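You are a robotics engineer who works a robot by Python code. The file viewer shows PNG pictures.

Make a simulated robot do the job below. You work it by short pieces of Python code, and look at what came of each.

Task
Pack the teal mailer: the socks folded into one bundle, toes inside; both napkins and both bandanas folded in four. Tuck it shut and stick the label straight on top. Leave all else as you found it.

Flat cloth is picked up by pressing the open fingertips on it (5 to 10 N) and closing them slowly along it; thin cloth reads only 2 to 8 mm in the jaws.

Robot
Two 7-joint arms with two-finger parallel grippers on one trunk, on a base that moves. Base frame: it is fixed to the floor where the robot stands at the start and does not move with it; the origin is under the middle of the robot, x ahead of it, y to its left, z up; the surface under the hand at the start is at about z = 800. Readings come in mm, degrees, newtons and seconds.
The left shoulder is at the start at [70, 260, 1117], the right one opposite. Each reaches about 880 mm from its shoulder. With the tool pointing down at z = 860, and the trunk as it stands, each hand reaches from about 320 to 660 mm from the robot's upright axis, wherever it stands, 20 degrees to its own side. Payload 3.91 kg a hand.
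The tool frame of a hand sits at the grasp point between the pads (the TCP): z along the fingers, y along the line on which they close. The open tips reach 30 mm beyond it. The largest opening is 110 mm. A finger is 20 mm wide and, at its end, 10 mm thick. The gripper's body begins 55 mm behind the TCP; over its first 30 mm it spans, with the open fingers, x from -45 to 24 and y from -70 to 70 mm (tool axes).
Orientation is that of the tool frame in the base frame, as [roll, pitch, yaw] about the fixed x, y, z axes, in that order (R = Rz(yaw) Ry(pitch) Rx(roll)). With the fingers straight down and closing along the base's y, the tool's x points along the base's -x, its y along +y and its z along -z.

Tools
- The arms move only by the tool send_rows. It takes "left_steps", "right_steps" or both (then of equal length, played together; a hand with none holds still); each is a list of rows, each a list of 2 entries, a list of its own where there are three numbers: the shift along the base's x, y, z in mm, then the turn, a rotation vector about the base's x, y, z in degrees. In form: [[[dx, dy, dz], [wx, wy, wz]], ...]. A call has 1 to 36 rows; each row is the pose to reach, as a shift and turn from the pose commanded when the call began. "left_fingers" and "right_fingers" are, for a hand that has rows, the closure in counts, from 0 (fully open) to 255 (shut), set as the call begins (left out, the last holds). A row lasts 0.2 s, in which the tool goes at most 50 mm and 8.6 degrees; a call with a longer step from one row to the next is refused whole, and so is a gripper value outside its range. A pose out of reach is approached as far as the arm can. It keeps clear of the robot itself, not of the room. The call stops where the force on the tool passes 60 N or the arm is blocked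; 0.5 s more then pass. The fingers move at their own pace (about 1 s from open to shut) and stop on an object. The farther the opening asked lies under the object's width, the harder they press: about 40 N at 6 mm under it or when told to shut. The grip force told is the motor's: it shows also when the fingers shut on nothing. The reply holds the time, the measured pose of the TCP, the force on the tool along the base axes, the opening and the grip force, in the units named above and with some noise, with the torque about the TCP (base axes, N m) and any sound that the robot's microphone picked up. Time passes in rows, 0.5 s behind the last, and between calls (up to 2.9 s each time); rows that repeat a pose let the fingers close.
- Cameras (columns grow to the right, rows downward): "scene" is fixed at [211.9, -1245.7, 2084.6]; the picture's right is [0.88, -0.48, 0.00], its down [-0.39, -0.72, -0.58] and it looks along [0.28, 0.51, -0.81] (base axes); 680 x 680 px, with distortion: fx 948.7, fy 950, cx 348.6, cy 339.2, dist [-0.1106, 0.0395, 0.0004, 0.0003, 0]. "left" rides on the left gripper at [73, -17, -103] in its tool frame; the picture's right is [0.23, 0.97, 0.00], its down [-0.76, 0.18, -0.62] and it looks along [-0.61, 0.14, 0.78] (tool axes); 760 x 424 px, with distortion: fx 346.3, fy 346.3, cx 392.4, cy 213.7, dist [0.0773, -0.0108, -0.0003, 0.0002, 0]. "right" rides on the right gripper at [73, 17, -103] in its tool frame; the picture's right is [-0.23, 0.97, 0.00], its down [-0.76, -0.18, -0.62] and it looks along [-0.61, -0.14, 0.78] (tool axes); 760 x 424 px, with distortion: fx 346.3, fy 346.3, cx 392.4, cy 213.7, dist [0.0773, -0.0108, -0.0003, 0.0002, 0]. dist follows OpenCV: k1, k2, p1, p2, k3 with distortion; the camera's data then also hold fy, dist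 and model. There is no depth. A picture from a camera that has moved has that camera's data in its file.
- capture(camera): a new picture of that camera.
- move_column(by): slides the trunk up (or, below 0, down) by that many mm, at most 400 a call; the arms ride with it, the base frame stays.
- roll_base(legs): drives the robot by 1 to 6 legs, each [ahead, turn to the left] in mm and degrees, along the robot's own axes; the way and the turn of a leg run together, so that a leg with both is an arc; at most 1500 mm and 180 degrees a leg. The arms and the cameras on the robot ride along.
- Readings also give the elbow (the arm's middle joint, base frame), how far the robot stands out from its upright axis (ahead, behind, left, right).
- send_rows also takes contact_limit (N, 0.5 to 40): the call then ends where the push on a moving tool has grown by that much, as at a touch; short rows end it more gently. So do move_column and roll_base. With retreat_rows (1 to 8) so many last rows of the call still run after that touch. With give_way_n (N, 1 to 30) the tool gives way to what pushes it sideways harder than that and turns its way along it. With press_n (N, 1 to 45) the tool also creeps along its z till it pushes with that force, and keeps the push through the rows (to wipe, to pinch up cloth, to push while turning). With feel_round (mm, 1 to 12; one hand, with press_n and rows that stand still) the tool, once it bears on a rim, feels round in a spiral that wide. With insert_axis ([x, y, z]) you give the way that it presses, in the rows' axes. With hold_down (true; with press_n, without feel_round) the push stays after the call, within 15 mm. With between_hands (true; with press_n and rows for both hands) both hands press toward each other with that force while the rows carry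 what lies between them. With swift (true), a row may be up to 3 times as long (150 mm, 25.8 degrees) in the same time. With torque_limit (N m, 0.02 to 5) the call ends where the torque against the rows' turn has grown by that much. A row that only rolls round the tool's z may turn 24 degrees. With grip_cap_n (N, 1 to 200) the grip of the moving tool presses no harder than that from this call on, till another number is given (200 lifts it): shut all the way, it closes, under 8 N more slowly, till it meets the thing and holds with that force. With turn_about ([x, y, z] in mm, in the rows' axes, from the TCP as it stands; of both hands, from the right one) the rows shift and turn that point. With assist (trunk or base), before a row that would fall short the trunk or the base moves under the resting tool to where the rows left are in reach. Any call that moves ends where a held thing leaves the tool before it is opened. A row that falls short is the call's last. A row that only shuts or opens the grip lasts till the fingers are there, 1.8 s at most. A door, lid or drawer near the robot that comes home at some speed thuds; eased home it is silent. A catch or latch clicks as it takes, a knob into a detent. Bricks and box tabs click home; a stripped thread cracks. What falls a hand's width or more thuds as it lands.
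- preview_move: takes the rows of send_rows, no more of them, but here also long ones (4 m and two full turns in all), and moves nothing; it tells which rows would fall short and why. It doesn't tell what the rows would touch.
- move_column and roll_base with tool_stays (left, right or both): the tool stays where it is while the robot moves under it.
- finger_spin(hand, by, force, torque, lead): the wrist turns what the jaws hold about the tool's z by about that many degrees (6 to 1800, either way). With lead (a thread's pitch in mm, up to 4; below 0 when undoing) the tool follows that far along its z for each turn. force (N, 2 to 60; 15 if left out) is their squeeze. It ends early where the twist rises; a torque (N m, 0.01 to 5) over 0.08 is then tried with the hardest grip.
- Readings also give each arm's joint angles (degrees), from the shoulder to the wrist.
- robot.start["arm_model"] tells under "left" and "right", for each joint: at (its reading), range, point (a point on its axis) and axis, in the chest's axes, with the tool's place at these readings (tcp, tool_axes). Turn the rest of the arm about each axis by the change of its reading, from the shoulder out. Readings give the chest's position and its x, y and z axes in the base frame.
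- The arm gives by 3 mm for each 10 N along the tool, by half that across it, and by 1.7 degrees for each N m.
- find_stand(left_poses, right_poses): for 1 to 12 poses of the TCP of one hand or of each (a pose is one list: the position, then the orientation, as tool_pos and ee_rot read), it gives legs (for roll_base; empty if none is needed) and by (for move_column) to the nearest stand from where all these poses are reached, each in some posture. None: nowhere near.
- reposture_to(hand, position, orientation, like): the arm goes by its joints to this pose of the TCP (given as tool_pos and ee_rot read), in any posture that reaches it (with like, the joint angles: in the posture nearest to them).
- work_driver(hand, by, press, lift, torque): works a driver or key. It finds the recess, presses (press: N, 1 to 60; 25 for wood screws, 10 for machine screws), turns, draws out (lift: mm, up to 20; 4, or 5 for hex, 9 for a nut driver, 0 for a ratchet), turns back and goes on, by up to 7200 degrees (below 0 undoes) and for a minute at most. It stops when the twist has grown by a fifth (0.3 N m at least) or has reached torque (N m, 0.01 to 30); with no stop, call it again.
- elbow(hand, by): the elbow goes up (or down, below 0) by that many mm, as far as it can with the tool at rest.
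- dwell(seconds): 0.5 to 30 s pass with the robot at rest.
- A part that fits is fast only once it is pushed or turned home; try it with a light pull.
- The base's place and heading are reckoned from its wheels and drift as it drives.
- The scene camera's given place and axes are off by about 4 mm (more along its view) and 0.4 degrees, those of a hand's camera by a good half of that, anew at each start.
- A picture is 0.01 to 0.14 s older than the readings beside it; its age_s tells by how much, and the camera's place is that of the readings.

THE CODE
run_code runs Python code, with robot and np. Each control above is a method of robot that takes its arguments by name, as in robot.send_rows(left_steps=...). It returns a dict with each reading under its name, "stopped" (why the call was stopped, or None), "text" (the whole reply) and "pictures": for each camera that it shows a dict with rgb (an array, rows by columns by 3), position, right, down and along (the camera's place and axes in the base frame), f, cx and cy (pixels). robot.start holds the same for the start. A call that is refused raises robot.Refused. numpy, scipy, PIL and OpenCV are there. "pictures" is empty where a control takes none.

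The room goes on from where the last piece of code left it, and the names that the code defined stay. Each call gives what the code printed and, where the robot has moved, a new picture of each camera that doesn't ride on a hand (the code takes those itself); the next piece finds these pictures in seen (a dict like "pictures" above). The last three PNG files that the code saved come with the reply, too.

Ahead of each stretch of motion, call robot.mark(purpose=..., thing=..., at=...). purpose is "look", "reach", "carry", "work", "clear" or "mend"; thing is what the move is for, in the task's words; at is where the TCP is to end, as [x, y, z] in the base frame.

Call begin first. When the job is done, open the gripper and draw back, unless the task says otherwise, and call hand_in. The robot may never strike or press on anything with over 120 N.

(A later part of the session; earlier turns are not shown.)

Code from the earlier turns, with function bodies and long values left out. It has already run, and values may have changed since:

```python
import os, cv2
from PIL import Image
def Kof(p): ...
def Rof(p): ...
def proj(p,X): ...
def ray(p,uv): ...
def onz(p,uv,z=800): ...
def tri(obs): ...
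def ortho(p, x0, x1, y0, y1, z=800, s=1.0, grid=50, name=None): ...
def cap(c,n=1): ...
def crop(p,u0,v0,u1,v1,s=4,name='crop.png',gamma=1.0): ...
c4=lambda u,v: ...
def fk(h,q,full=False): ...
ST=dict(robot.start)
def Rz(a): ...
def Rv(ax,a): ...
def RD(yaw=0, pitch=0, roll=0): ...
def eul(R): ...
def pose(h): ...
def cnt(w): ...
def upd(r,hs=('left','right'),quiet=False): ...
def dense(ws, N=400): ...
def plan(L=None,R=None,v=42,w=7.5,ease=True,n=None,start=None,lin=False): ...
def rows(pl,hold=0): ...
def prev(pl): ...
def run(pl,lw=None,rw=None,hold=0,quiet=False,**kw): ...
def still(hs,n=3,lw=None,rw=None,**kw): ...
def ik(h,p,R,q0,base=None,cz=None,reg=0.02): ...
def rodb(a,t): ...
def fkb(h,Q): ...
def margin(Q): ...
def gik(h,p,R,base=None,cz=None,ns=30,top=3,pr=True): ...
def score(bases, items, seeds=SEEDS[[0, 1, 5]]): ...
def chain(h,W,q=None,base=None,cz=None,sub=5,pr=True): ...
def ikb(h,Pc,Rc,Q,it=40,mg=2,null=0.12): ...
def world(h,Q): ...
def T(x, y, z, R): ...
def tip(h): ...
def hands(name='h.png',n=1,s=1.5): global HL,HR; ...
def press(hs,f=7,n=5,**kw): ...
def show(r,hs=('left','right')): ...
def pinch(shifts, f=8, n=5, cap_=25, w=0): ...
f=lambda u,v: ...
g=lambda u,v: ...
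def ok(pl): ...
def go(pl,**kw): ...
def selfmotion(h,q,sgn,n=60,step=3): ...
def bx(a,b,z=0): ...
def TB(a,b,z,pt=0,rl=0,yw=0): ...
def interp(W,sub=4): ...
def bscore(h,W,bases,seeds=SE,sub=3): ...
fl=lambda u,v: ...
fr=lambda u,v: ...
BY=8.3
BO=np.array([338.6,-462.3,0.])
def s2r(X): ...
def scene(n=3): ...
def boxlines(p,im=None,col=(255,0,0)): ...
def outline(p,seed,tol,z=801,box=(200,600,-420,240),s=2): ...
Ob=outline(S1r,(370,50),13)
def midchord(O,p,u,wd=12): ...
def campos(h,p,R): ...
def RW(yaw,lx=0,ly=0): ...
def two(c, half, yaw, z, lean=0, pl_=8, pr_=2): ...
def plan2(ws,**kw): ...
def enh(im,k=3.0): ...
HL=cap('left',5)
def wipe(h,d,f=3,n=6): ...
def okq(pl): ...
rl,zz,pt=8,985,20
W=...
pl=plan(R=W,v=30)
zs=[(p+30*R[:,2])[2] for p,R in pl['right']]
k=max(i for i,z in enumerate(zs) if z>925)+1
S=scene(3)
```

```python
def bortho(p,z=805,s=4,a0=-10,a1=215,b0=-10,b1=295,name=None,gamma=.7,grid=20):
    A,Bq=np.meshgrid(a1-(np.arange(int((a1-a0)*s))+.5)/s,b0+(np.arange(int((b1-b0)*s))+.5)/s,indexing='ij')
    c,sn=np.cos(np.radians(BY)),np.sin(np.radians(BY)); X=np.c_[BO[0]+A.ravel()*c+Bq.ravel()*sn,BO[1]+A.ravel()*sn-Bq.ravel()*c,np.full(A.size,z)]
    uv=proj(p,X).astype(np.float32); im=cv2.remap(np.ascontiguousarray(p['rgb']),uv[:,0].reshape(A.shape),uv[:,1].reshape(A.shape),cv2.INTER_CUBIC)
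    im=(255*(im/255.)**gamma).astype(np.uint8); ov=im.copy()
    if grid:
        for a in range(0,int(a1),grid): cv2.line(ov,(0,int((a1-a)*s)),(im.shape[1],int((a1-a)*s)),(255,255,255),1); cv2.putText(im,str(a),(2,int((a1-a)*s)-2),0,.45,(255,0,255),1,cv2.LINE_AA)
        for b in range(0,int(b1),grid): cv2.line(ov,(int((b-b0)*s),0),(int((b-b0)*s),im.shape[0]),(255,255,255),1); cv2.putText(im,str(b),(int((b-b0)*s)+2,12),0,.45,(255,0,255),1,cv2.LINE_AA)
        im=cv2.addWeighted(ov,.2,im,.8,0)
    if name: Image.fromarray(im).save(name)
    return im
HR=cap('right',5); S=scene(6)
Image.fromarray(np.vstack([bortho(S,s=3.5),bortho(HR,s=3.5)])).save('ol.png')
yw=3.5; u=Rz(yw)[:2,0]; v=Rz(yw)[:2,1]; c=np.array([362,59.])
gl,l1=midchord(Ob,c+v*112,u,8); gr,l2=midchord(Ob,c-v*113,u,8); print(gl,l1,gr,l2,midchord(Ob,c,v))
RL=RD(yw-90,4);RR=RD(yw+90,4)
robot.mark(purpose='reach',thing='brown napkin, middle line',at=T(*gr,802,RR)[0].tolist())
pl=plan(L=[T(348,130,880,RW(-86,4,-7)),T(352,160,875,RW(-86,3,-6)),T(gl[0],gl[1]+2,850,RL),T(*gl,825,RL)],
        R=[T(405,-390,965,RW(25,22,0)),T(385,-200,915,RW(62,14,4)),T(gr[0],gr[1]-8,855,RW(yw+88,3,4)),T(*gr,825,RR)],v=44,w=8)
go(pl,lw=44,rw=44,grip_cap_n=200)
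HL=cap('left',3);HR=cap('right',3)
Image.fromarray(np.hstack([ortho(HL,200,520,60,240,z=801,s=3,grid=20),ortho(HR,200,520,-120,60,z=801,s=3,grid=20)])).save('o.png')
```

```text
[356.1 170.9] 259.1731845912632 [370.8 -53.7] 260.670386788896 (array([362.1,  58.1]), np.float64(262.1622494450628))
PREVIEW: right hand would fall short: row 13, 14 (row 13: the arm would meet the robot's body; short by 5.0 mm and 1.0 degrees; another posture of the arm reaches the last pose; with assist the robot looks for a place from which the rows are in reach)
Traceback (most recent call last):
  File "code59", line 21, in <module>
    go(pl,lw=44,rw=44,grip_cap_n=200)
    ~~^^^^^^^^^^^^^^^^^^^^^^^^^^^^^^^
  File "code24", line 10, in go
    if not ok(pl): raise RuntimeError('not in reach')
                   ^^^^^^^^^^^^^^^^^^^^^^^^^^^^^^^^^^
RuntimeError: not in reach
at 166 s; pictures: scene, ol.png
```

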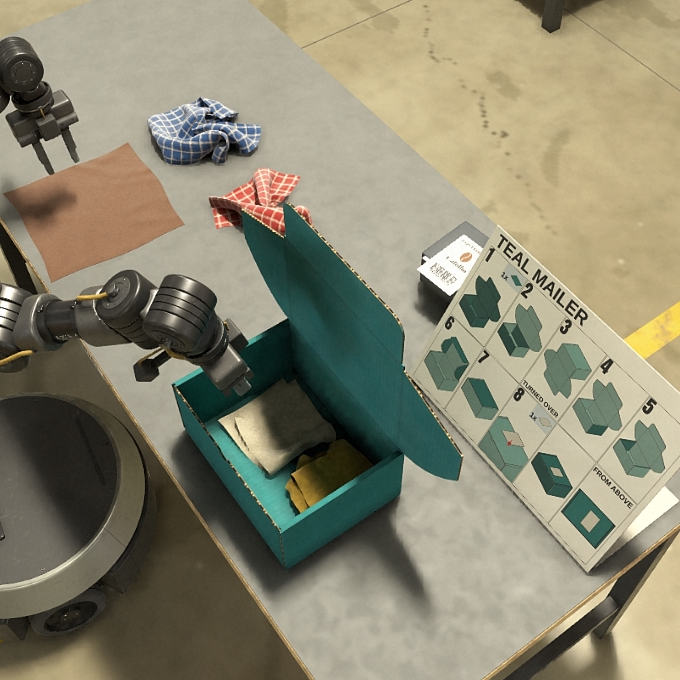

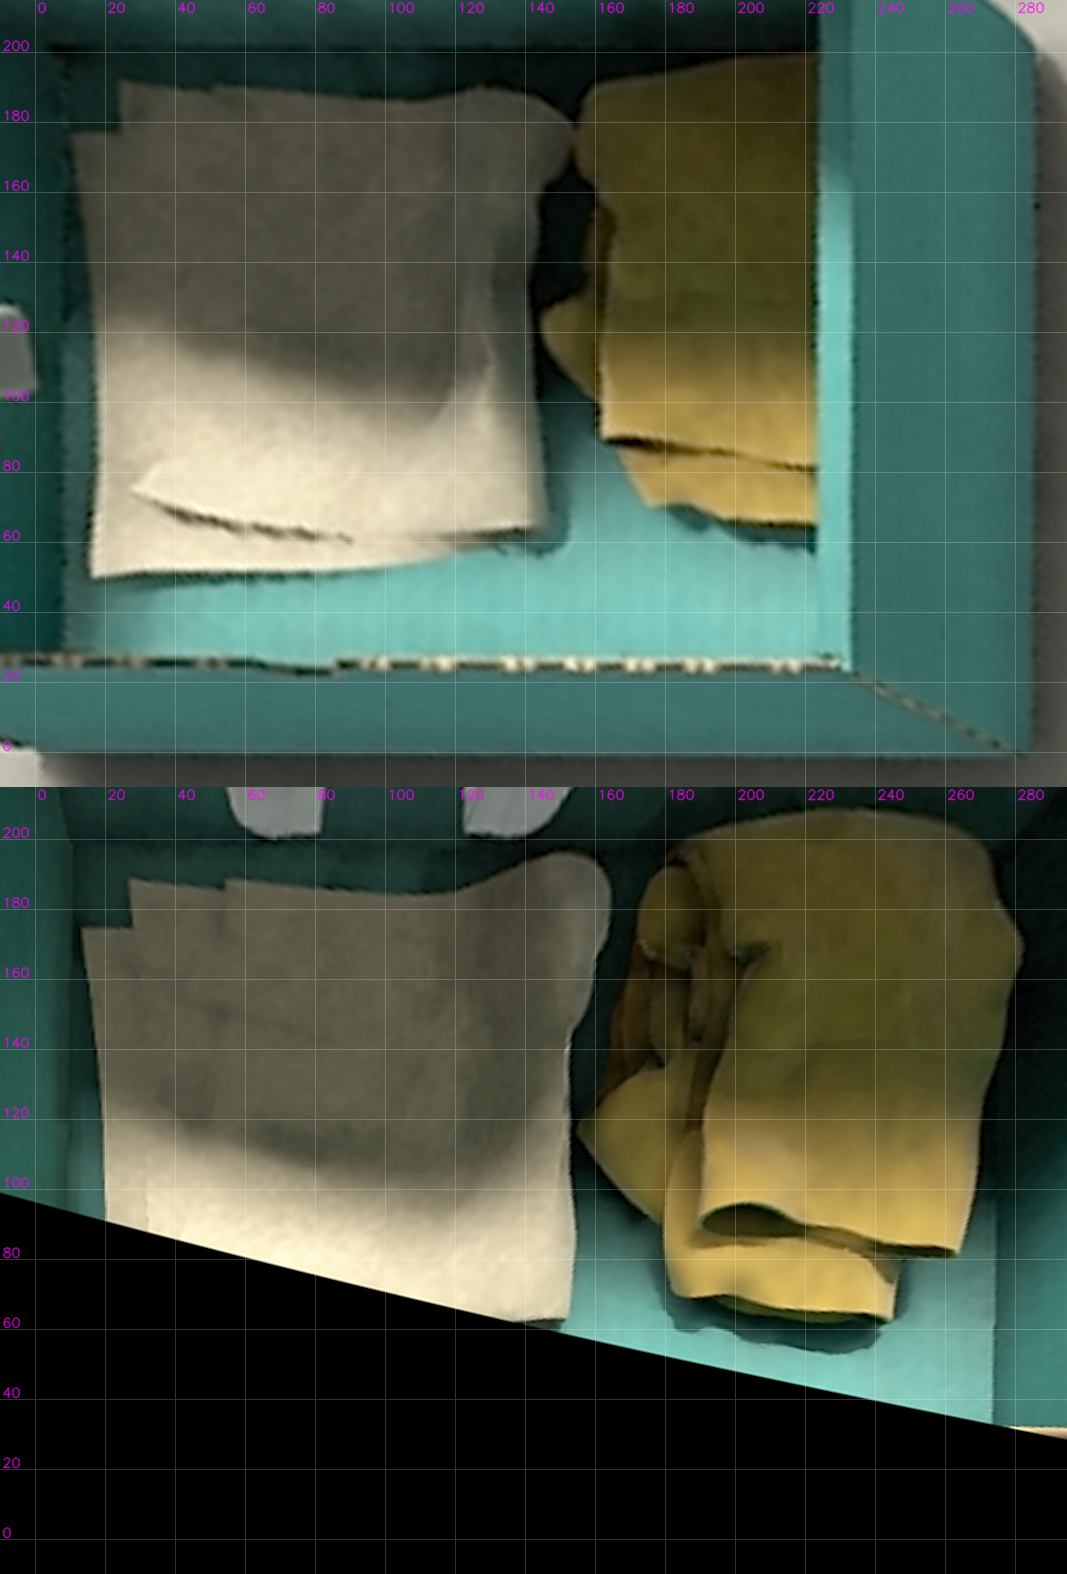

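```python
done=False
for pr,ly,z2 in ((4,10,880),(8,12,880),(8,16,900),(12,16,880),(15,20,880)):
    RR=RD(yw+90,pr)
    pl=plan(L=[T(348,130,880,RW(-86,4,-7)),T(352,160,875,RW(-86,3,-6)),T(gl[0],gl[1]+2,850,RL),T(*gl,825,RL)],
        R=[T(410,-385,962,RW(25,22,2)),T(395,-230,z2,RW(60,10,ly)),T(gr[0]+3,gr[1]-15,845,RW(yw+88,0,pr+2)),T(*gr,825,RR)],v=44,w=8)
    s=okq(pl); print(pr,ly,z2,s)
    if s=='OK': run(pl,lw=44,rw=44,grip_cap_n=200); done=True; break
if done:
    HL=cap('left',3);HR=cap('right',3)
    Image.fromarray(np.hstack([ortho(HL,200,520,60,240,z=801,s=3,grid=20),ortho(HR,200,520,-120,60,z=801,s=3,grid=20)])).save('o.png')
```

```text
4 10 880 row 13, 14 (row 13: the arm would meet the robot's body
8 12 880 row 13, 14 (row 13: the arm would meet the robot's body
8 16 900 row 12, 13, 14 (row 12: the arm would meet the robot's body
12 16 880 row 11, 12, 13, 14 (row 11: the arm would meet the robot's body
15 20 880 row 9, 10, 11, 12, 13, 14 (row 9: the arm would meet the robot's body
at 166 s; pictures: scene
```

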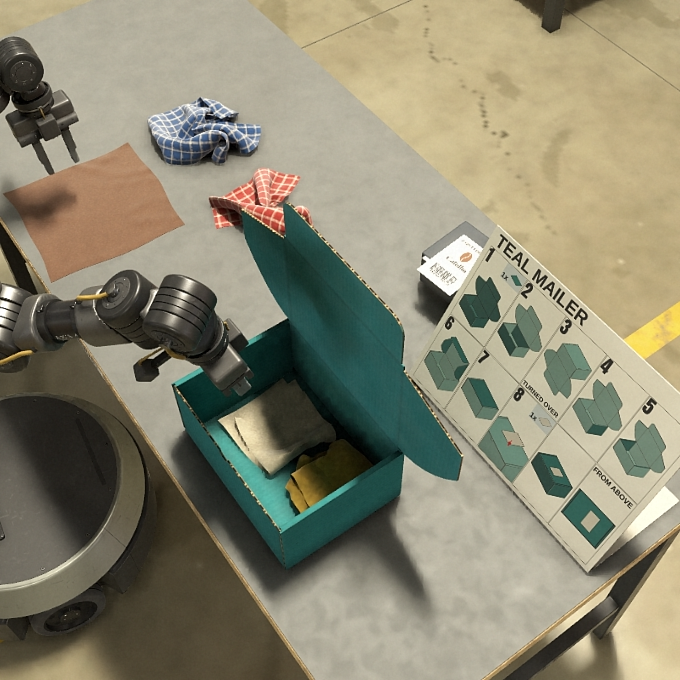

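```python
def solve(h,p,R,q0,null=0):
    b=ST['robot x, y, heading']; o=np.array(ST['chest position']); Rb=Rz(b[2])
    Q,e,_=ikb(h,(Rb.T@(np.array(p)-o))[None],(Rb.T@R)[None],np.array(q0,float)[None],40,null=null); return Q[0],e[0]
def jpath(h,q):
    q0=np.array(ST[h+'_joint angles']); Q=q0+np.linspace(0,1,11)[:,None]*(q-q0); t,R,pts=world(h,Q)
    print(np.c_[t+30*R[:,:,2],pts[:,3],R[:,:,2]*10].round())
RR=RD(yw+90,4)
pt_=T(378,-85,885,RW(yw+86,6,6))
q,e=solve('right',*pt_,[20,15,-75,100,50,-100,-80]); print(q,e); jpath('right',q)
chain('right',[pt_,T(*gr,802,RR),T(440,-150,925,RD(97,4,-14)),T(320,-230,812,RD(97,4,-38))],q=q);
```

```text
[ 11.5  -0.5 -59.2  97.2  55.6 -99.2 -85.4] 3.9359555679862125e-13
[[ 418. -532.  968.  150. -349. 1055.    3.    0.  -10.]
 [ 451. -486.  967.  155. -346. 1056.    3.    1.  -10.]
 [ 475. -436.  964.  159. -342. 1057.    3.    1.  -10.]
 [ 490. -383.  961.  162. -337. 1058.    3.    1.  -10.]
 [ 496. -331.  955.  164. -333. 1058.    2.    2.  -10.]
 [ 494. -279.  948.  165. -329. 1059.    2.    2.  -10.]
 [ 484. -230.  939.  166. -324. 1059.    2.    2.  -10.]
 [ 466. -185.  928.  166. -320. 1059.    2.    2.  -10.]
 [ 441. -145.  915.  165. -317. 1059.    1.    2.  -10.]
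 [ 412. -112.  901.  163. -314. 1059.    1.    1.  -10.]
 [ 378.  -85.  886.  161. -312. 1059.    1.    1.  -10.]]
right [375. -88. 916.] q [  8  -1 -52  99  36 -98 -74] err 0.0 m 17 elbow [ 140. -311. 1054.]
right [371. -56. 833.] q [  6  -9 -39  79   4 -86 -59] err 0.0 m 14 elbow [ 131. -262. 1060.]
right [ 433. -153.  955.] q [  7   1 -35 107  13 -98 -74] err 0.0 m 16 elbow [ 138. -331. 1053.]
right [ 302. -234.  836.] q [ -4  30 -73 105  45 -47 -61] err 0.0 m 26 elbow [  55. -503. 1083.]
at 166 s; pictures: none, as the robot has not moved
```

```python
upd(robot.reposture_to(hand='right',position=pt_[0].tolist(),orientation=eul(pt_[1]).tolist(),like=[15,2,-66,97,66,-100,-88]),('right',))
go(plan(L=[T(352,160,865,RW(-86,2,-6)),T(*gl,825,RL)],R=[T(373,-62,855,RW(yw+89,2,5)),T(*gr,825,RR)],v=30),lw=44,rw=44,grip_cap_n=200)
HL=cap('left',3);HR=cap('right',3)
Image.fromarray(np.hstack([ortho(HL,200,520,60,240,z=801,s=3,grid=20),ortho(HR,200,520,-120,60,z=801,s=3,grid=20)])).save('o.png')
```

```text
right [375.  -87.9 915.3] [-174.     6.   -90.3] F [0.1 0.2 0.3] w 15.5 g 0.0 q [  13    0  -62   96   62 -100  -89]
  t 169.2 stopped None | 
PREVIEW: right hand would fall short: row 4, 5 (row 4: the arm would meet the robot's body; short by 9.0 mm and 1.0 degrees; another posture of the arm reaches the last pose; with assist the robot looks for a place from which the rows are in reach)
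Traceback (most recent call last):
  File "code62", line 3, in <module>
    go(plan(L=[T(352,160,865,RW(-86,2,-6)),T(*gl,825,RL)],R=[T(373,-62,855,RW(yw+89,2,5)),T(*gr,825,RR)],v=30),lw=44,rw=44,grip_cap_n=200)
    ~~^^^^^^^^^^^^^^^^^^^^^^^^^^^^^^^^^^^^^^^^^^^^^^^^^^^^^^^^^^^^^^^^^^^^^^^^^^^^^^^^^^^^^^^^^^^^^^^^^^^^^^^^^^^^^^^^^^^^^^^^^^^^^^^^^^^^
  File "code24", line 10, in go
    if not ok(pl): raise RuntimeError('not in reach')
                   ^^^^^^^^^^^^^^^^^^^^^^^^^^^^^^^^^^
RuntimeError: not in reach
at 169 s; pictures: scene
```

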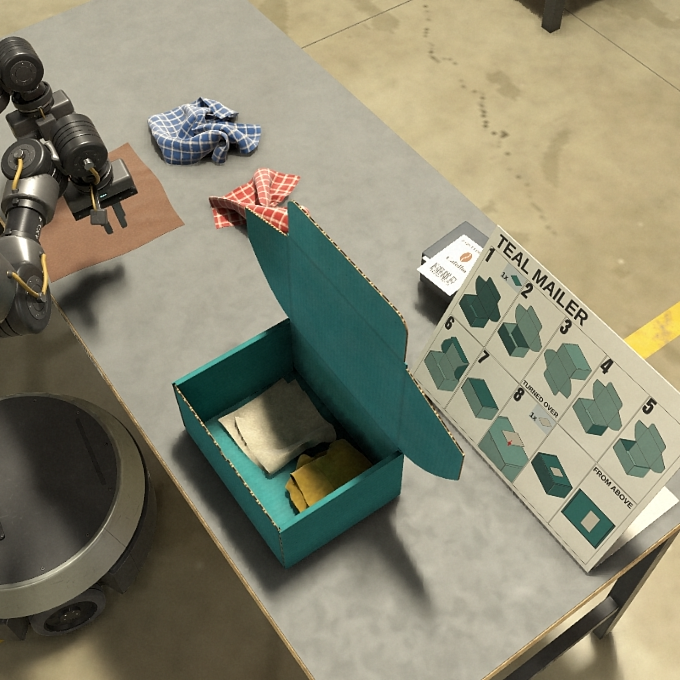

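```python
done=False
for pr in (8,12,16,20):
    RR=RD(yw+90,pr); g2=gr+v*3
    s=okq(plan(L=[T(352,160,865,RW(-86,2,-6)),T(*gl,825,RL),T(*gl,799,RL)],R=[T(373,-62,855,RW(yw+89,1,pr)),T(*g2,825,RR),T(*g2,799,RR)],v=30)); print(pr,s)
    if s=='OK':
        run(plan(L=[T(352,160,865,RW(-86,2,-6)),T(*gl,825,RL)],R=[T(373,-62,855,RW(yw+89,1,pr)),T(*g2,825,RR)],v=30),lw=44,rw=44,grip_cap_n=200); done=True; break
if done:
    HL=cap('left',3);HR=cap('right',3)
    Image.fromarray(np.hstack([ortho(HL,200,520,60,240,z=801,s=3,grid=20),ortho(HR,200,520,-120,60,z=801,s=3,grid=20)])).save('o.png')
```

```text
8 row 3, 4, 5, 6 (row 3: the arm would meet the robot's body
12 row 3, 4, 5, 6 (row 3: the arm would meet the robot's body
16 row 2, 3, 4, 5, 6 (row 2: the arm would meet the robot's body
20 row 2, 3, 4, 5, 6 (row 2: the arm would meet the robot's body
at 169 s; pictures: scene
```

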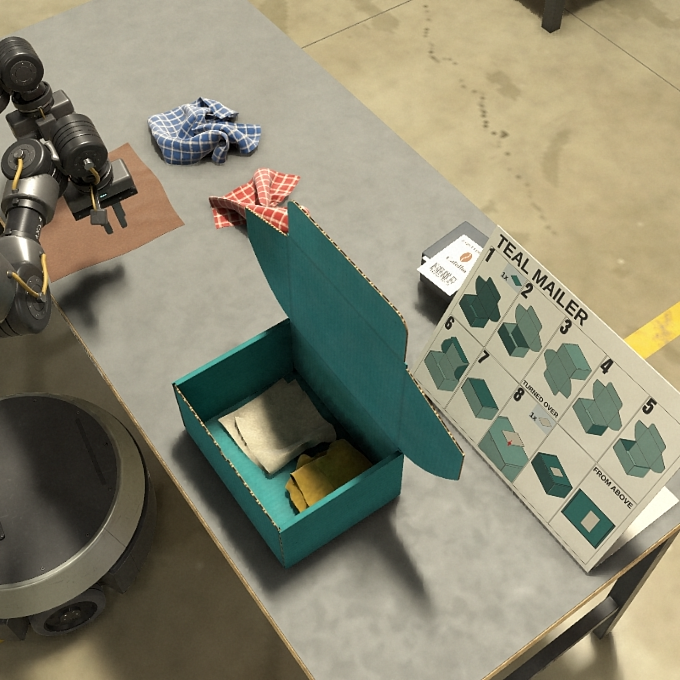

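```python
def emu(h,W,q=None,pr=True,every=1,base=None,cz=None,null=0.0):
    base=base if base is not None else ST['robot x, y, heading']; o=np.array([base[0],base[1],cz or ST['chest position'][2]]); Rb=Rz(base[2])
    q=np.array(q if q is not None else ST[h+'_joint angles'],float)[None]; out=[]
    for i,(p,R) in enumerate(W):
        q,e,pts=ikb(h,(Rb.T@(p-o))[None],(Rb.T@R)[None],q,8,mg=0.5,null=null); out.append(np.r_[q[0],e[0],Rb@pts[0,3]+o])
        if pr and (i%every==0 or i==len(W)-1): print(i+1,out[-1].round().astype(int))
    return np.array(out)
for pr in (16,4,0,-4):
    RR=RD(yw+90,pr); g2=gr
    pl=plan(L=[T(352,160,865,RW(-86,2,-6)),T(*gl,825,RL),T(*gl,799,RL)],R=[T(373,-62,855,RW(yw+89,1,pr)),T(*g2,825,RR),T(*g2,799,RR)],v=30); print(pr,okq(pl)); emu('right',pl['right'])
```

```text
16 row 2, 3, 4, 5, 6 (row 2: the arm would meet the robot's body
1 [   9   -4  -54   95   61  -98  -97    0  147 -292 1057]
2 [   3  -11  -41   93   58  -93 -109    0  115 -249 1060]
3 [   1  -17  -31   88   54  -89 -117    0  100 -213 1069]
4 [   0  -20  -27   84   51  -86 -118    0   99 -197 1075]
5 [  -1  -22  -21   81   43  -81 -116    0   94 -187 1080]
6 [  -1  -22  -19   80   36  -80 -111    0   91 -188 1079]
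4 row 3, 4, 5, 6 (row 3: the arm would meet the robot's body
1 [  13   -2  -61   94   61 -100  -90    0  168 -301 1061]
2 [  12   -5  -58   89   60  -99  -93    0  165 -281 1063]
3 [  10   -9  -53   83   58  -95  -97    0  153 -255 1065]
4 [   8  -12  -49   79   56  -91 -100    0  143 -238 1068]
5 [   6  -15  -43   75   52  -85 -102    0  131 -222 1070]
6 [   5  -17  -40   72   50  -82 -102    0  127 -214 1072]
0 row 4, 5, 6 (row 4: the arm would meet the robot's body
1 [  14   -2  -63   93   61 -101  -89    0  175 -303 1063]
2 [  15   -5  -63   87   60 -101  -89    0  180 -283 1067]
3 [  13   -9  -59   80   58  -98  -92    0  171 -260 1069]
4 [  11  -11  -55   76   56  -93  -94    0  159 -244 1070]
5 [   9  -14  -49   72   53  -87  -96    0  146 -228 1071]
6 [   8  -15  -46   70   51  -84  -97    0  141 -221 1073]
-4 row 4, 5, 6 (row 4: the arm would meet the robot's body
1 [  15   -2  -64   93   61 -102  -87    0  182 -304 1065]
2 [  18   -5  -67   85   59 -104  -85    0  196 -284 1072]
3 [  17   -8  -65   78   58 -101  -87    0  188 -260 1074]
4 [  14  -11  -61   74   56  -96  -89    0  175 -245 1074]
5 [  12  -13  -55   69   53  -90  -91    0  161 -231 1074]
6 [  11  -14  -53   67   52  -87  -92    0  156 -224 1075]
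at 169 s; pictures: scene
```

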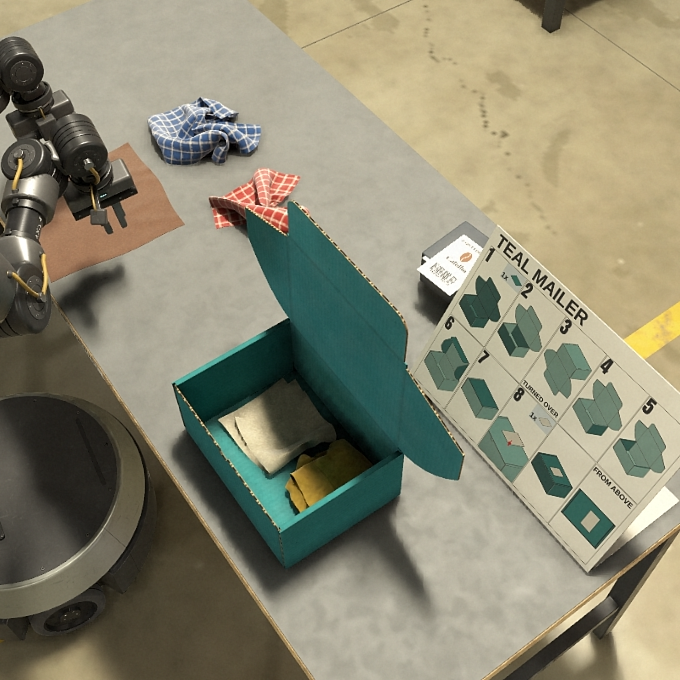

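```python
RR=RD(yw+90,4)
o=emu('right',plan(R=[T(373,-75,850,RR)],v=20)['right'],pr=False); q1=o[-1,:7]; print(o[-1].round())
Q=selfmotion('right',q1,1,75); print(np.c_[Q,world('right',Q)[2][:,3]][::5].round())
qs=gik('right',*T(*gr,802,RR),ns=60,top=5)
qo=[q for q in qs if q[5]>-65 and q[0]>20][0]
pl=plan(R=[T(440,-200,925,RD(97,4,-14)),T(320,-260,812,RD(97,4,-38)),T(330,-220,880,RD(40,8)),T(385,-150,802,RD(7,3)),T(400,-180,920,RD(7,5)),TB(115,-110,960,8,5),TB(120,0,985,8,8),TB(120,70,975,8,8),TB(120,84,862,4,10),TB(120,132,812,3,22)],start={'right':T(*gr,802,RR)},v=35)
emu('right',pl['right'],q=qo,every=3);
```

```text
[  10.   -7.  -53.   85.   58.  -98.  -98.    0.  155. -269. 1063.]
[[  11.   -8.  -53.   85.   60.  -98. -100.  157. -267. 1063.]
 [  12.   -8.  -56.   82.   71.  -99. -109.  167. -261. 1067.]
 [  14.   -9.  -58.   79.   83. -100. -118.  178. -253. 1072.]
 [  17.  -11.  -60.   75.   93. -101. -127.  190. -246. 1078.]
 [  19.  -11.  -63.   71.  104. -105. -135.  205. -242. 1085.]
 [  23.  -10.  -71.   68.  112. -112. -137.  226. -246. 1093.]
 [  28.   -9.  -80.   65.  118. -121. -135.  248. -254. 1102.]
 [  32.   -8.  -90.   63.  122. -129. -131.  268. -258. 1112.]
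 [  36.   -8. -100.   61.  127. -138. -127.  286. -259. 1125.]
 [  40.   -9. -109.   58.  131. -146. -123.  302. -255. 1138.]
 [  44.  -10. -119.   56.  135. -155. -118.  315. -249. 1151.]
 [  47.  -12. -129.   53.  139. -163. -113.  325. -239. 1164.]
 [  50.  -15. -138.   51.  144. -170. -107.  331. -227. 1175.]
 [  52.  -18. -148.   48.  149. -178. -101.  334. -213. 1184.]
 [  53.  -20. -157.   45.  154. -184.  -94.  333. -200. 1191.]]
right [371. -56. 833.] q [  51   -3 -103   70  -61  -31   64] m 20 elbow [ 359. -296. 1186.]
right [371. -56. 833.] q [ 11  -7 -35  75 -41 -85 -18] m 16 elbow [ 164. -276. 1064.]
right [371. -56. 833.] q [  6  -8 -37  78  -9 -86 -47] m 15 elbow [ 136. -268. 1059.]
1 [  53   -1 -102   73  -63  -31   65    0  367 -308 1193]
4 [  61   10  -99   91  -70  -32   71    0  396 -383 1238]
7 [  62   26 -101  110  -64  -47   67    0  376 -483 1253]
10 [  55   31 -133  114   13  -68   18    0  330 -519 1216]
13 [  43   27 -142  108   61  -68  -11    0  283 -500 1156]
16 [  21   39  -79  117  -25  -73   36    0  184 -554 1133]
19 [  36   29  -78  115  -83  -57  112    0  275 -500 1149]
22 [  43   22  -84  106  -83  -49  136    0  317 -460 1163]
25 [  40   11  -82   81  -72  -49  138    0  316 -389 1141]
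28 [  57   14  -92   99  -83  -38  165    0  380 -406 1218]
31 [  63   29  -92  111  -80  -33  161    0  375 -500 1267]
34 [  63   47  -87  113  -70  -27  140    0  317 -599 1299]
37 [  64   60  -84  106  -66  -15  121    0  262 -655 1334]
40 [  60   62  -86   91  -58   -8  105    0  247 -661 1325]
43 [  53   51  -90   64  -51    5   91    0  275 -620 1271]
45 [  53   38 -101   26  -50   37   76    0  316 -555 1233]
at 169 s; pictures: none, as the robot has not moved
```

```python
pt_=T(372,-62,860,RR)
q,e=solve('right',*pt_,[55,2,-101,80,-63,-33,66]); print(q,e); jpath('right',q)
```

```text
[ 55.7   0.1 -98.9  82.5 -71.6 -31.8  74.5] 7.688189941468366e-14
[[ 378.  -85.  886.  170. -311. 1060.    1.    1.  -10.]
 [ 424.  -63.  904.  195. -311. 1068.    3.    1.  -10.]
 [ 459.  -30.  925.  219. -311. 1078.    4.    1.   -9.]
 [ 478.   10.  943.  243. -311. 1089.    5.    2.   -8.]
 [ 481.   50.  954.  266. -311. 1102.    6.    3.   -8.]
 [ 468.   81.  953.  288. -311. 1116.    5.    4.   -7.]
 [ 445.   97.  940.  309. -311. 1132.    5.    5.   -8.]
 [ 418.   92.  918.  328. -312. 1149.    3.    5.   -8.]
 [ 394.   63.  892.  347. -312. 1168.    2.    4.   -9.]
 [ 378.   10.  870.  364. -313. 1188.    1.    3.  -10.]
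 [ 372.  -62.  861.  380. -313. 1209.   -0.    1.  -10.]]
at 169 s; pictures: none, as the robot has not moved
```

```python
for z in (825,860):
    pt_=T(372,-62,z,RR)
    q,e=solve('right',*pt_,[55,2,-101,80,-63,-33,66])
    Q=selfmotion('right',q,-1,90); print(z);print(np.c_[Q,world('right',Q)[2][:,3]][::6].round())
pt_=T(372,-64,835,RR)
q,e=solve('right',*pt_,[20,-3,-50,80,-65,-80,10]); print(q,e); jpath('right',q)
```

```text
825
[[  52.   -0.  -99.   76.  -66.  -33.   67.  365. -311. 1189.]
 [  46.    1.  -88.   74.  -72.  -41.   60.  342. -317. 1162.]
 [  39.    1.  -76.   73.  -77.  -49.   53.  316. -317. 1138.]
 [  33.   -1.  -64.   71.  -81.  -58.   46.  288. -311. 1117.]
 [  27.   -3.  -52.   71.  -83.  -67.   39.  260. -300. 1100.]
 [  22.   -5.  -41.   71.  -83.  -76.   30.  232. -286. 1087.]
 [  17.   -8.  -33.   72.  -78.  -84.   18.  205. -274. 1077.]
 [  13.   -9.  -28.   75.  -69.  -88.    5.  181. -268. 1070.]
 [  10.   -9.  -28.   78.  -57.  -90.   -8.  163. -266. 1065.]
 [   8.   -9.  -29.   81.  -44.  -91.  -20.  148. -267. 1061.]
 [   6.   -9.  -31.   83.  -31.  -91.  -31.  138. -268. 1059.]
 [   5.   -8.  -34.   84.  -17.  -91.  -42.  131. -269. 1058.]
 [   5.   -8.  -37.   84.   -3.  -91.  -53.  128. -269. 1057.]
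 [   5.   -8.  -40.   84.   11.  -91.  -64.  127. -266. 1058.]
 [   6.   -9.  -43.   83.   25.  -91.  -75.  129. -262. 1059.]]
860
[[  55.    0.  -97.   82.  -73.  -33.   74.  376. -315. 1203.]
 [  48.    1.  -85.   80.  -80.  -41.   68.  352. -318. 1173.]
 [  41.    0.  -74.   78.  -87.  -49.   63.  326. -314. 1147.]
 [  35.   -2.  -62.   76.  -93.  -58.   59.  299. -304. 1125.]
 [  30.   -5.  -50.   74. -100.  -67.   55.  273. -287. 1110.]
 [  25.   -9.  -39.   71. -106.  -77.   52.  251. -265. 1100.]
 [  23.  -13.  -28.   67. -115.  -87.   52.  235. -240. 1099.]
 [  22.  -17.  -21.   62. -126.  -94.   58.  234. -218. 1106.]
 [  24.  -20.  -19.   56. -137.  -98.   69.  242. -203. 1116.]
 [  26.  -22.  -19.   50. -148. -101.   81.  251. -193. 1127.]
 [  28.  -23.  -21.   44. -158. -104.   94.  259. -184. 1136.]
 [  30.  -24.  -25.   39. -168. -106.  108.  264. -175. 1144.]
 [  30.  -25.  -30.   37. -178. -107.  122.  264. -169. 1148.]
 [  30.  -25.  -35.   38. -188. -106.  136.  259. -166. 1147.]
 [  28.  -25.  -40.   42. -198. -105.  149.  250. -166. 1141.]]
[ 14.  -11.  -24.6  74.3 -81.  -90.2  13.4] 8.8653125819132e-14
[[ 378.  -85.  886.  170. -311. 1060.    1.    1.  -10.]
 [ 395.  -83.  884.  172. -305. 1062.    1.    1.  -10.]
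 [ 408.  -80.  881.  174. -300. 1063.    1.    0.  -10.]
 [ 418.  -76.  877.  176. -294. 1064.    1.   -0.  -10.]
 [ 423.  -72.  872.  178. -288. 1065.    1.   -0.  -10.]
 [ 425.  -69.  865.  180. -283. 1067.    1.   -0.  -10.]
 [ 422.  -66.  859.  181. -277. 1068.    1.   -0.  -10.]
 [ 415.  -63.  852.  183. -272. 1070.    1.   -0.  -10.]
 [ 404.  -62.  845.  184. -267. 1071.    1.    0.  -10.]
 [ 389.  -62.  840.  186. -262. 1073.    0.    0.  -10.]
 [ 372.  -64.  836.  187. -257. 1074.   -0.    1.  -10.]]
at 169 s; pictures: none, as the robot has not moved
```

```python
go(plan(L=[T(gl[0],gl[1]+6,850,RL)],v=35),lw=44,grip_cap_n=200)
pt_=T(373,-80,860,RR)
q,e=solve('right',*pt_,[55,4,-101,84,-63,-33,66]); print(q,e)
try:
    upd(robot.reposture_to(hand='right',position=pt_[0].tolist(),orientation=eul(pt_[1]).tolist(),like=q.round(1).tolist()),('right',))
    go(plan(L=[T(*gl,825,RL)],R=[T(*gr,825,RR)],v=20),rw=44,grip_cap_n=200)
    HL=cap('left',3);HR=cap('right',3)
    Image.fromarray(np.hstack([ortho(HL,200,520,60,240,z=801,s=3,grid=20),ortho(HR,200,520,-120,60,z=801,s=3,grid=20)])).save('o.png')
except robot.Refused as e: print('refused',e)
```

```text
left [355.7 178.2 880.5] [-179.8    3.9   93.6] F [ 0.3 -0.2  0.6] w 43.9 g 0.0 q [  -8   -6    8  109   -3 -100  -92]
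  t 171.0 stopped None | 
[ 56.2   2.7 -99.3  85.2 -71.1 -31.7  74.5] 4.225285960660014e-13
  right [372.8 -82.1 890.8] [180.    4.  -86.3] F [-0.3  0.   0.4] w 15.5 g 0.1 q [  57    3 -100   86  -71  -31   75]
  t 174.7 stopped None | 
  left [355.6 173.2 856. ] [179.9   4.1  93.6] F [0.3 0.  0.2] w 43.9 g 0.1 q [ -9  -6   8 105  -3 -95 -92]
  right [371.3 -55.4 855.2] [179.8   3.9 -86.8] F [-0.3 -0.1  0.5] w 44.6 g 0.0 q [  53   -2 -102   75  -65  -31   69]
  t 176.1 stopped None |
at 176 s; pictures: scene, o.png
```

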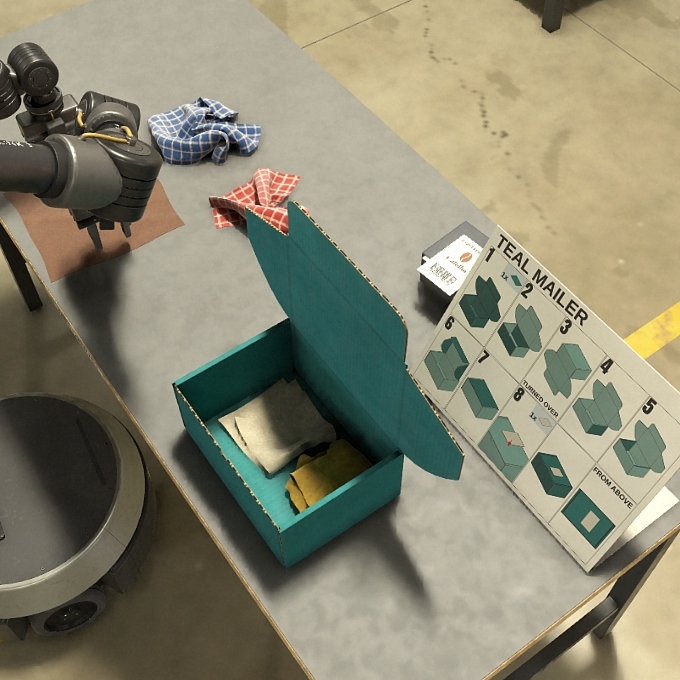

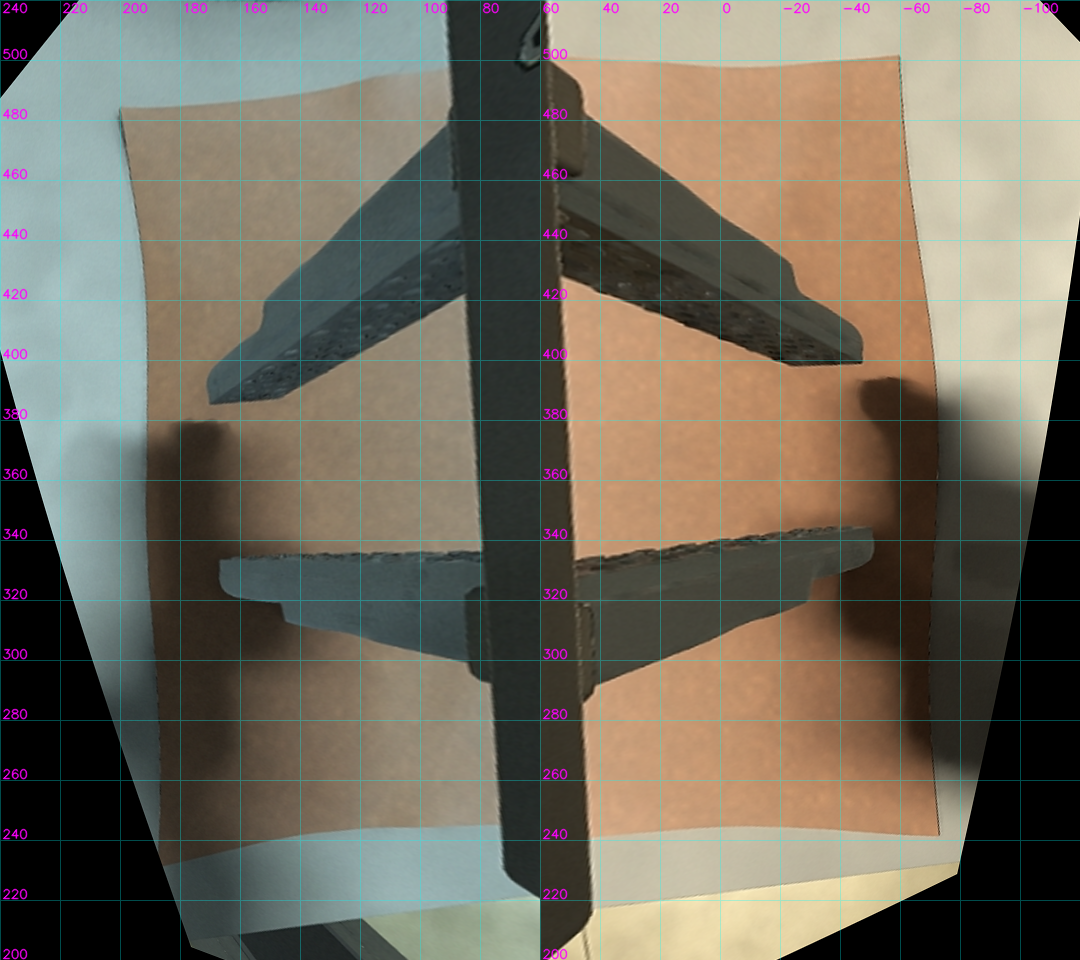

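```python
go(plan(L=[T(357.5,172,804,RL)],R=[T(371,-54,804,RR)],v=14))
press(('left','right'),7,6)
press(('left','right'),7,3,lw=0,rw=0,grip_cap_n=25)
hands()
Image.fromarray(np.hstack([ortho(HL,200,520,60,240,z=801,s=3,grid=20),ortho(HR,200,520,-120,60,z=801,s=3,grid=20)])).save('o.png')
```

```text
left [357.3 174.2 834.6] [179.9   4.1  93.6] F [0.  0.2 0.6] w 43.9 g 0.1 q [ -9  -6   8 101  -3 -92 -92]
  right [371.2 -56.2 835. ] [-179.9    4.3  -86.2] F [-0.4  0.   0.7] w 44.6 g 0.1 q [  52   -2 -103   71  -61  -31   64]
  t 177.1 stopped None | 
  left [357.4 174.  831.8] [179.9   4.   93.6] F [-0.6  0.   9.5] w 43.9 g 0.4 q [ -8  -5   8 100  -3 -91 -92]
  right [371.4 -56.4 831.5] [-179.9    4.2  -86.3] F [-0.1 -0.7  5.3] w 44.6 g 0.0 q [  52   -2 -103   70  -61  -31   64]
  t 178.6 stopped None | 
   tips [array([357.6, 171.9, 801.2]), array([371.3, -54.2, 800.8])]
  left [357.7 173.5 831.7] [179.8   3.8  93.3] F [-0.7 -0.7  8.5] w 2.0 g 24.8 q [ -8  -5   8 100  -3 -91 -91]
  right [371.  -55.3 831.6] [-179.5    4.3  -86.2] F [0.9 0.9 5.7] w 2.0 g 24.9 q [  51   -2 -103   71  -60  -31   64]
  t 181.2 stopped None | 
   tips [array([357.9, 171.5, 801.1]), array([371.1, -53. , 800.9])]
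at 181 s; pictures: scene, h.png, o.png
```

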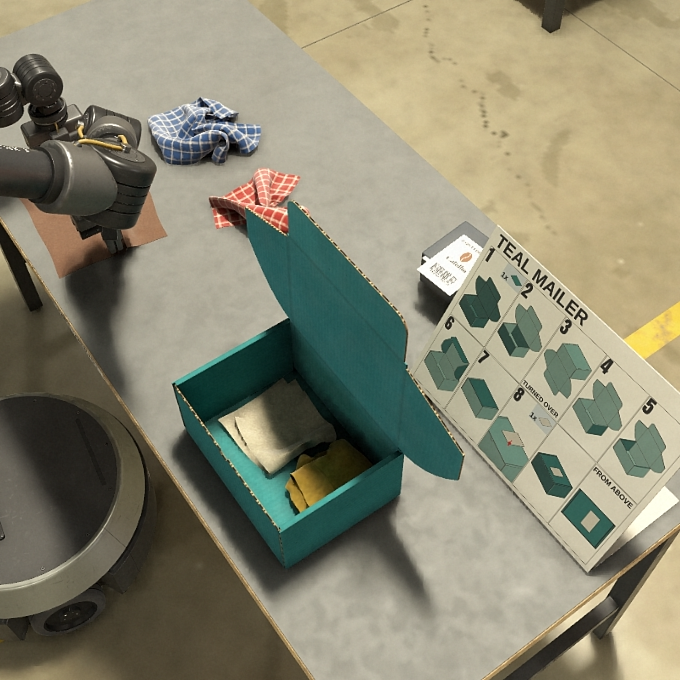

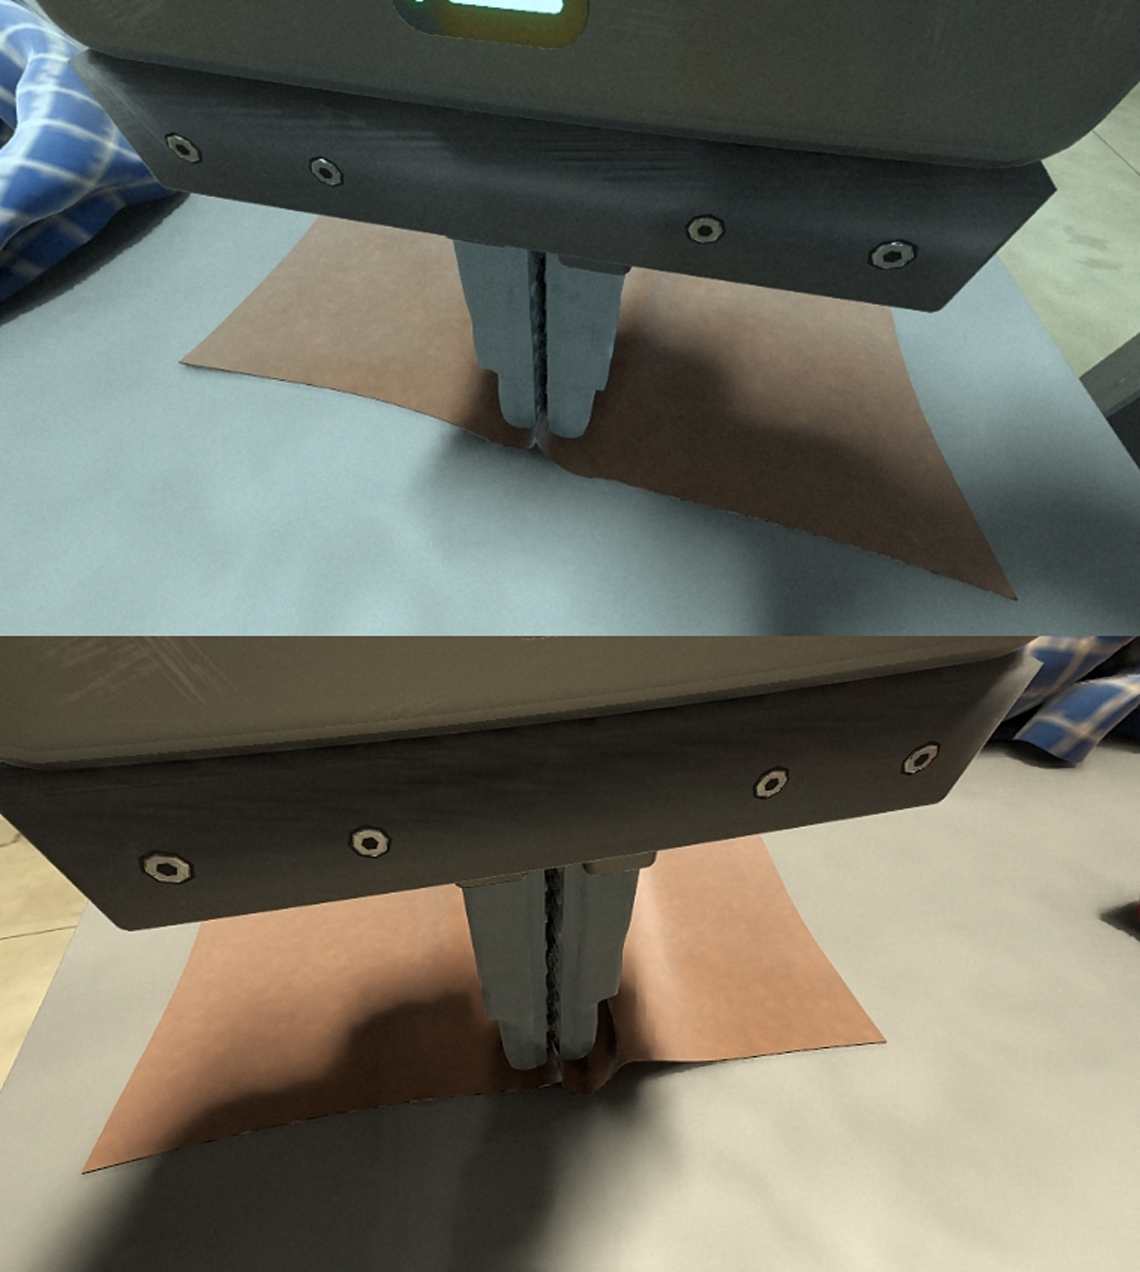

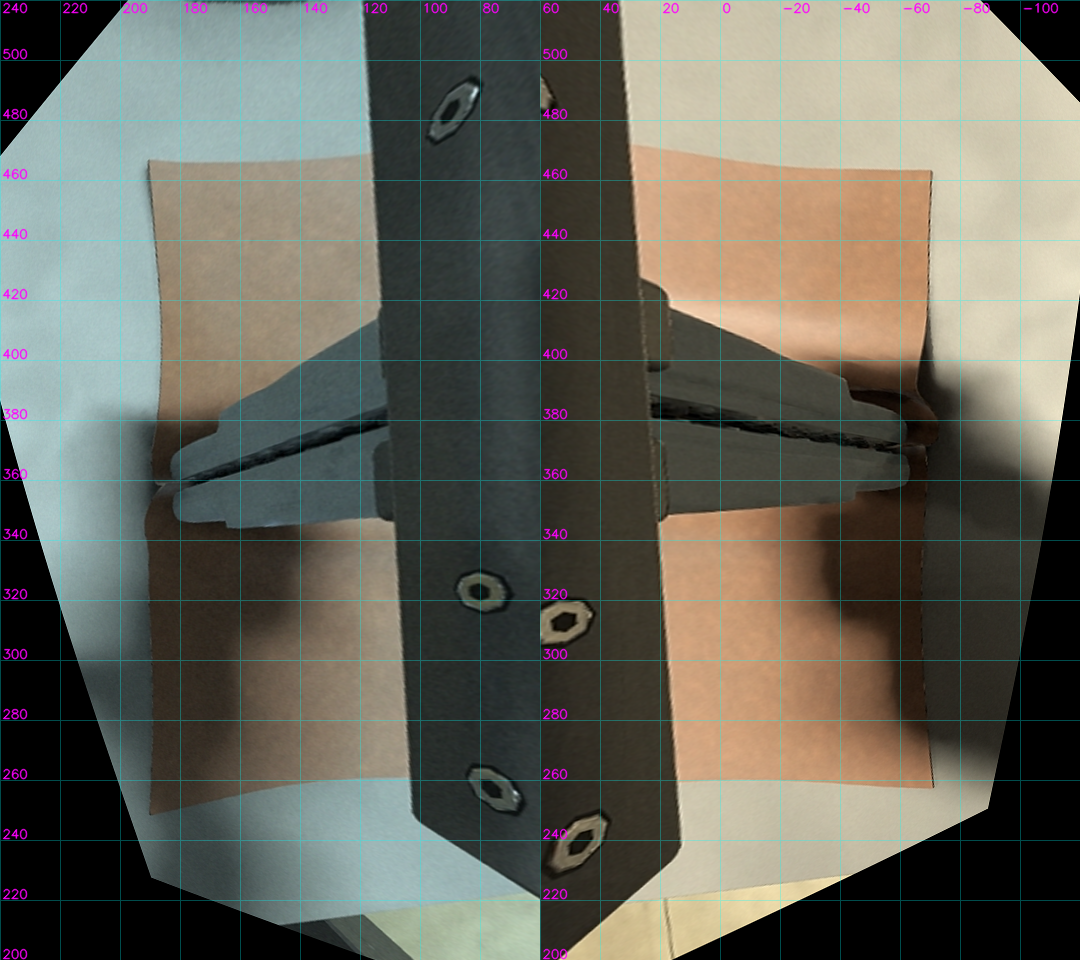

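```python
c0=(tip('left')+tip('right'))[:2]/2; hf=np.linalg.norm((tip('left')-tip('right'))[:2])/2; print(c0,hf)
def two(c,half,yaw,z,lean=0,pl_=4,pr_=4):
    v=Rz(yaw)[:2,1]; Rl=Rv(Rz(yaw)[:,1],-lean)@RD(yaw-90,pl_); Rr=Rv(Rz(yaw)[:,1],-lean)@RD(yaw+90,pr_)
    c=np.array(c,float)[:2]
    return T(*(c+v*half),z,Rl),T(*(c-v*half),z,Rr)
ws=[two(c0+[5,-3],hf+.3,yw,865,3),two((420,0),hf+.5,5,925,10),two((465,-110),hf+.5,7,928,14)]
c1=np.array([465,-110.]); u=Rz(7)[:2,0]
lay=[two(c1-u*26,hf+.5,7,902,20),two(c1-u*70,hf+.5,7,860,28),two(c1-u*112,hf+.5,7,823,35),two(c1-u*126,hf+.5,7,812,38)]
print(okq(plan2(ws+lay,v=30)))
robot.mark(purpose='work',thing='fold the brown napkin in half',at=lay[-1][1][0].tolist())
go(plan2(ws,v=26))
hands(); S=scene(3); crop(S,40,100,290,350,s=4,name='c.png');
```

```text
[364.5  59.2] 112.47333117484938
OK
  left [443.3   3.8 954.8] [166.2   3.9  95.8] F [ 0.2 -1.9  0.2] w 2.0 g 24.8 q [  6   1 -28 107  -8 -99 -47]
  right [ 472.  -225.7  955.4] [-166.2    4.   -82.3] F [-0.1  2.6  0.3] w 2.0 g 24.4 q [  69   25 -104  102  -60  -34   62]
  t 184.3 stopped None |
at 185 s; pictures: scene, h.png, c.png
```

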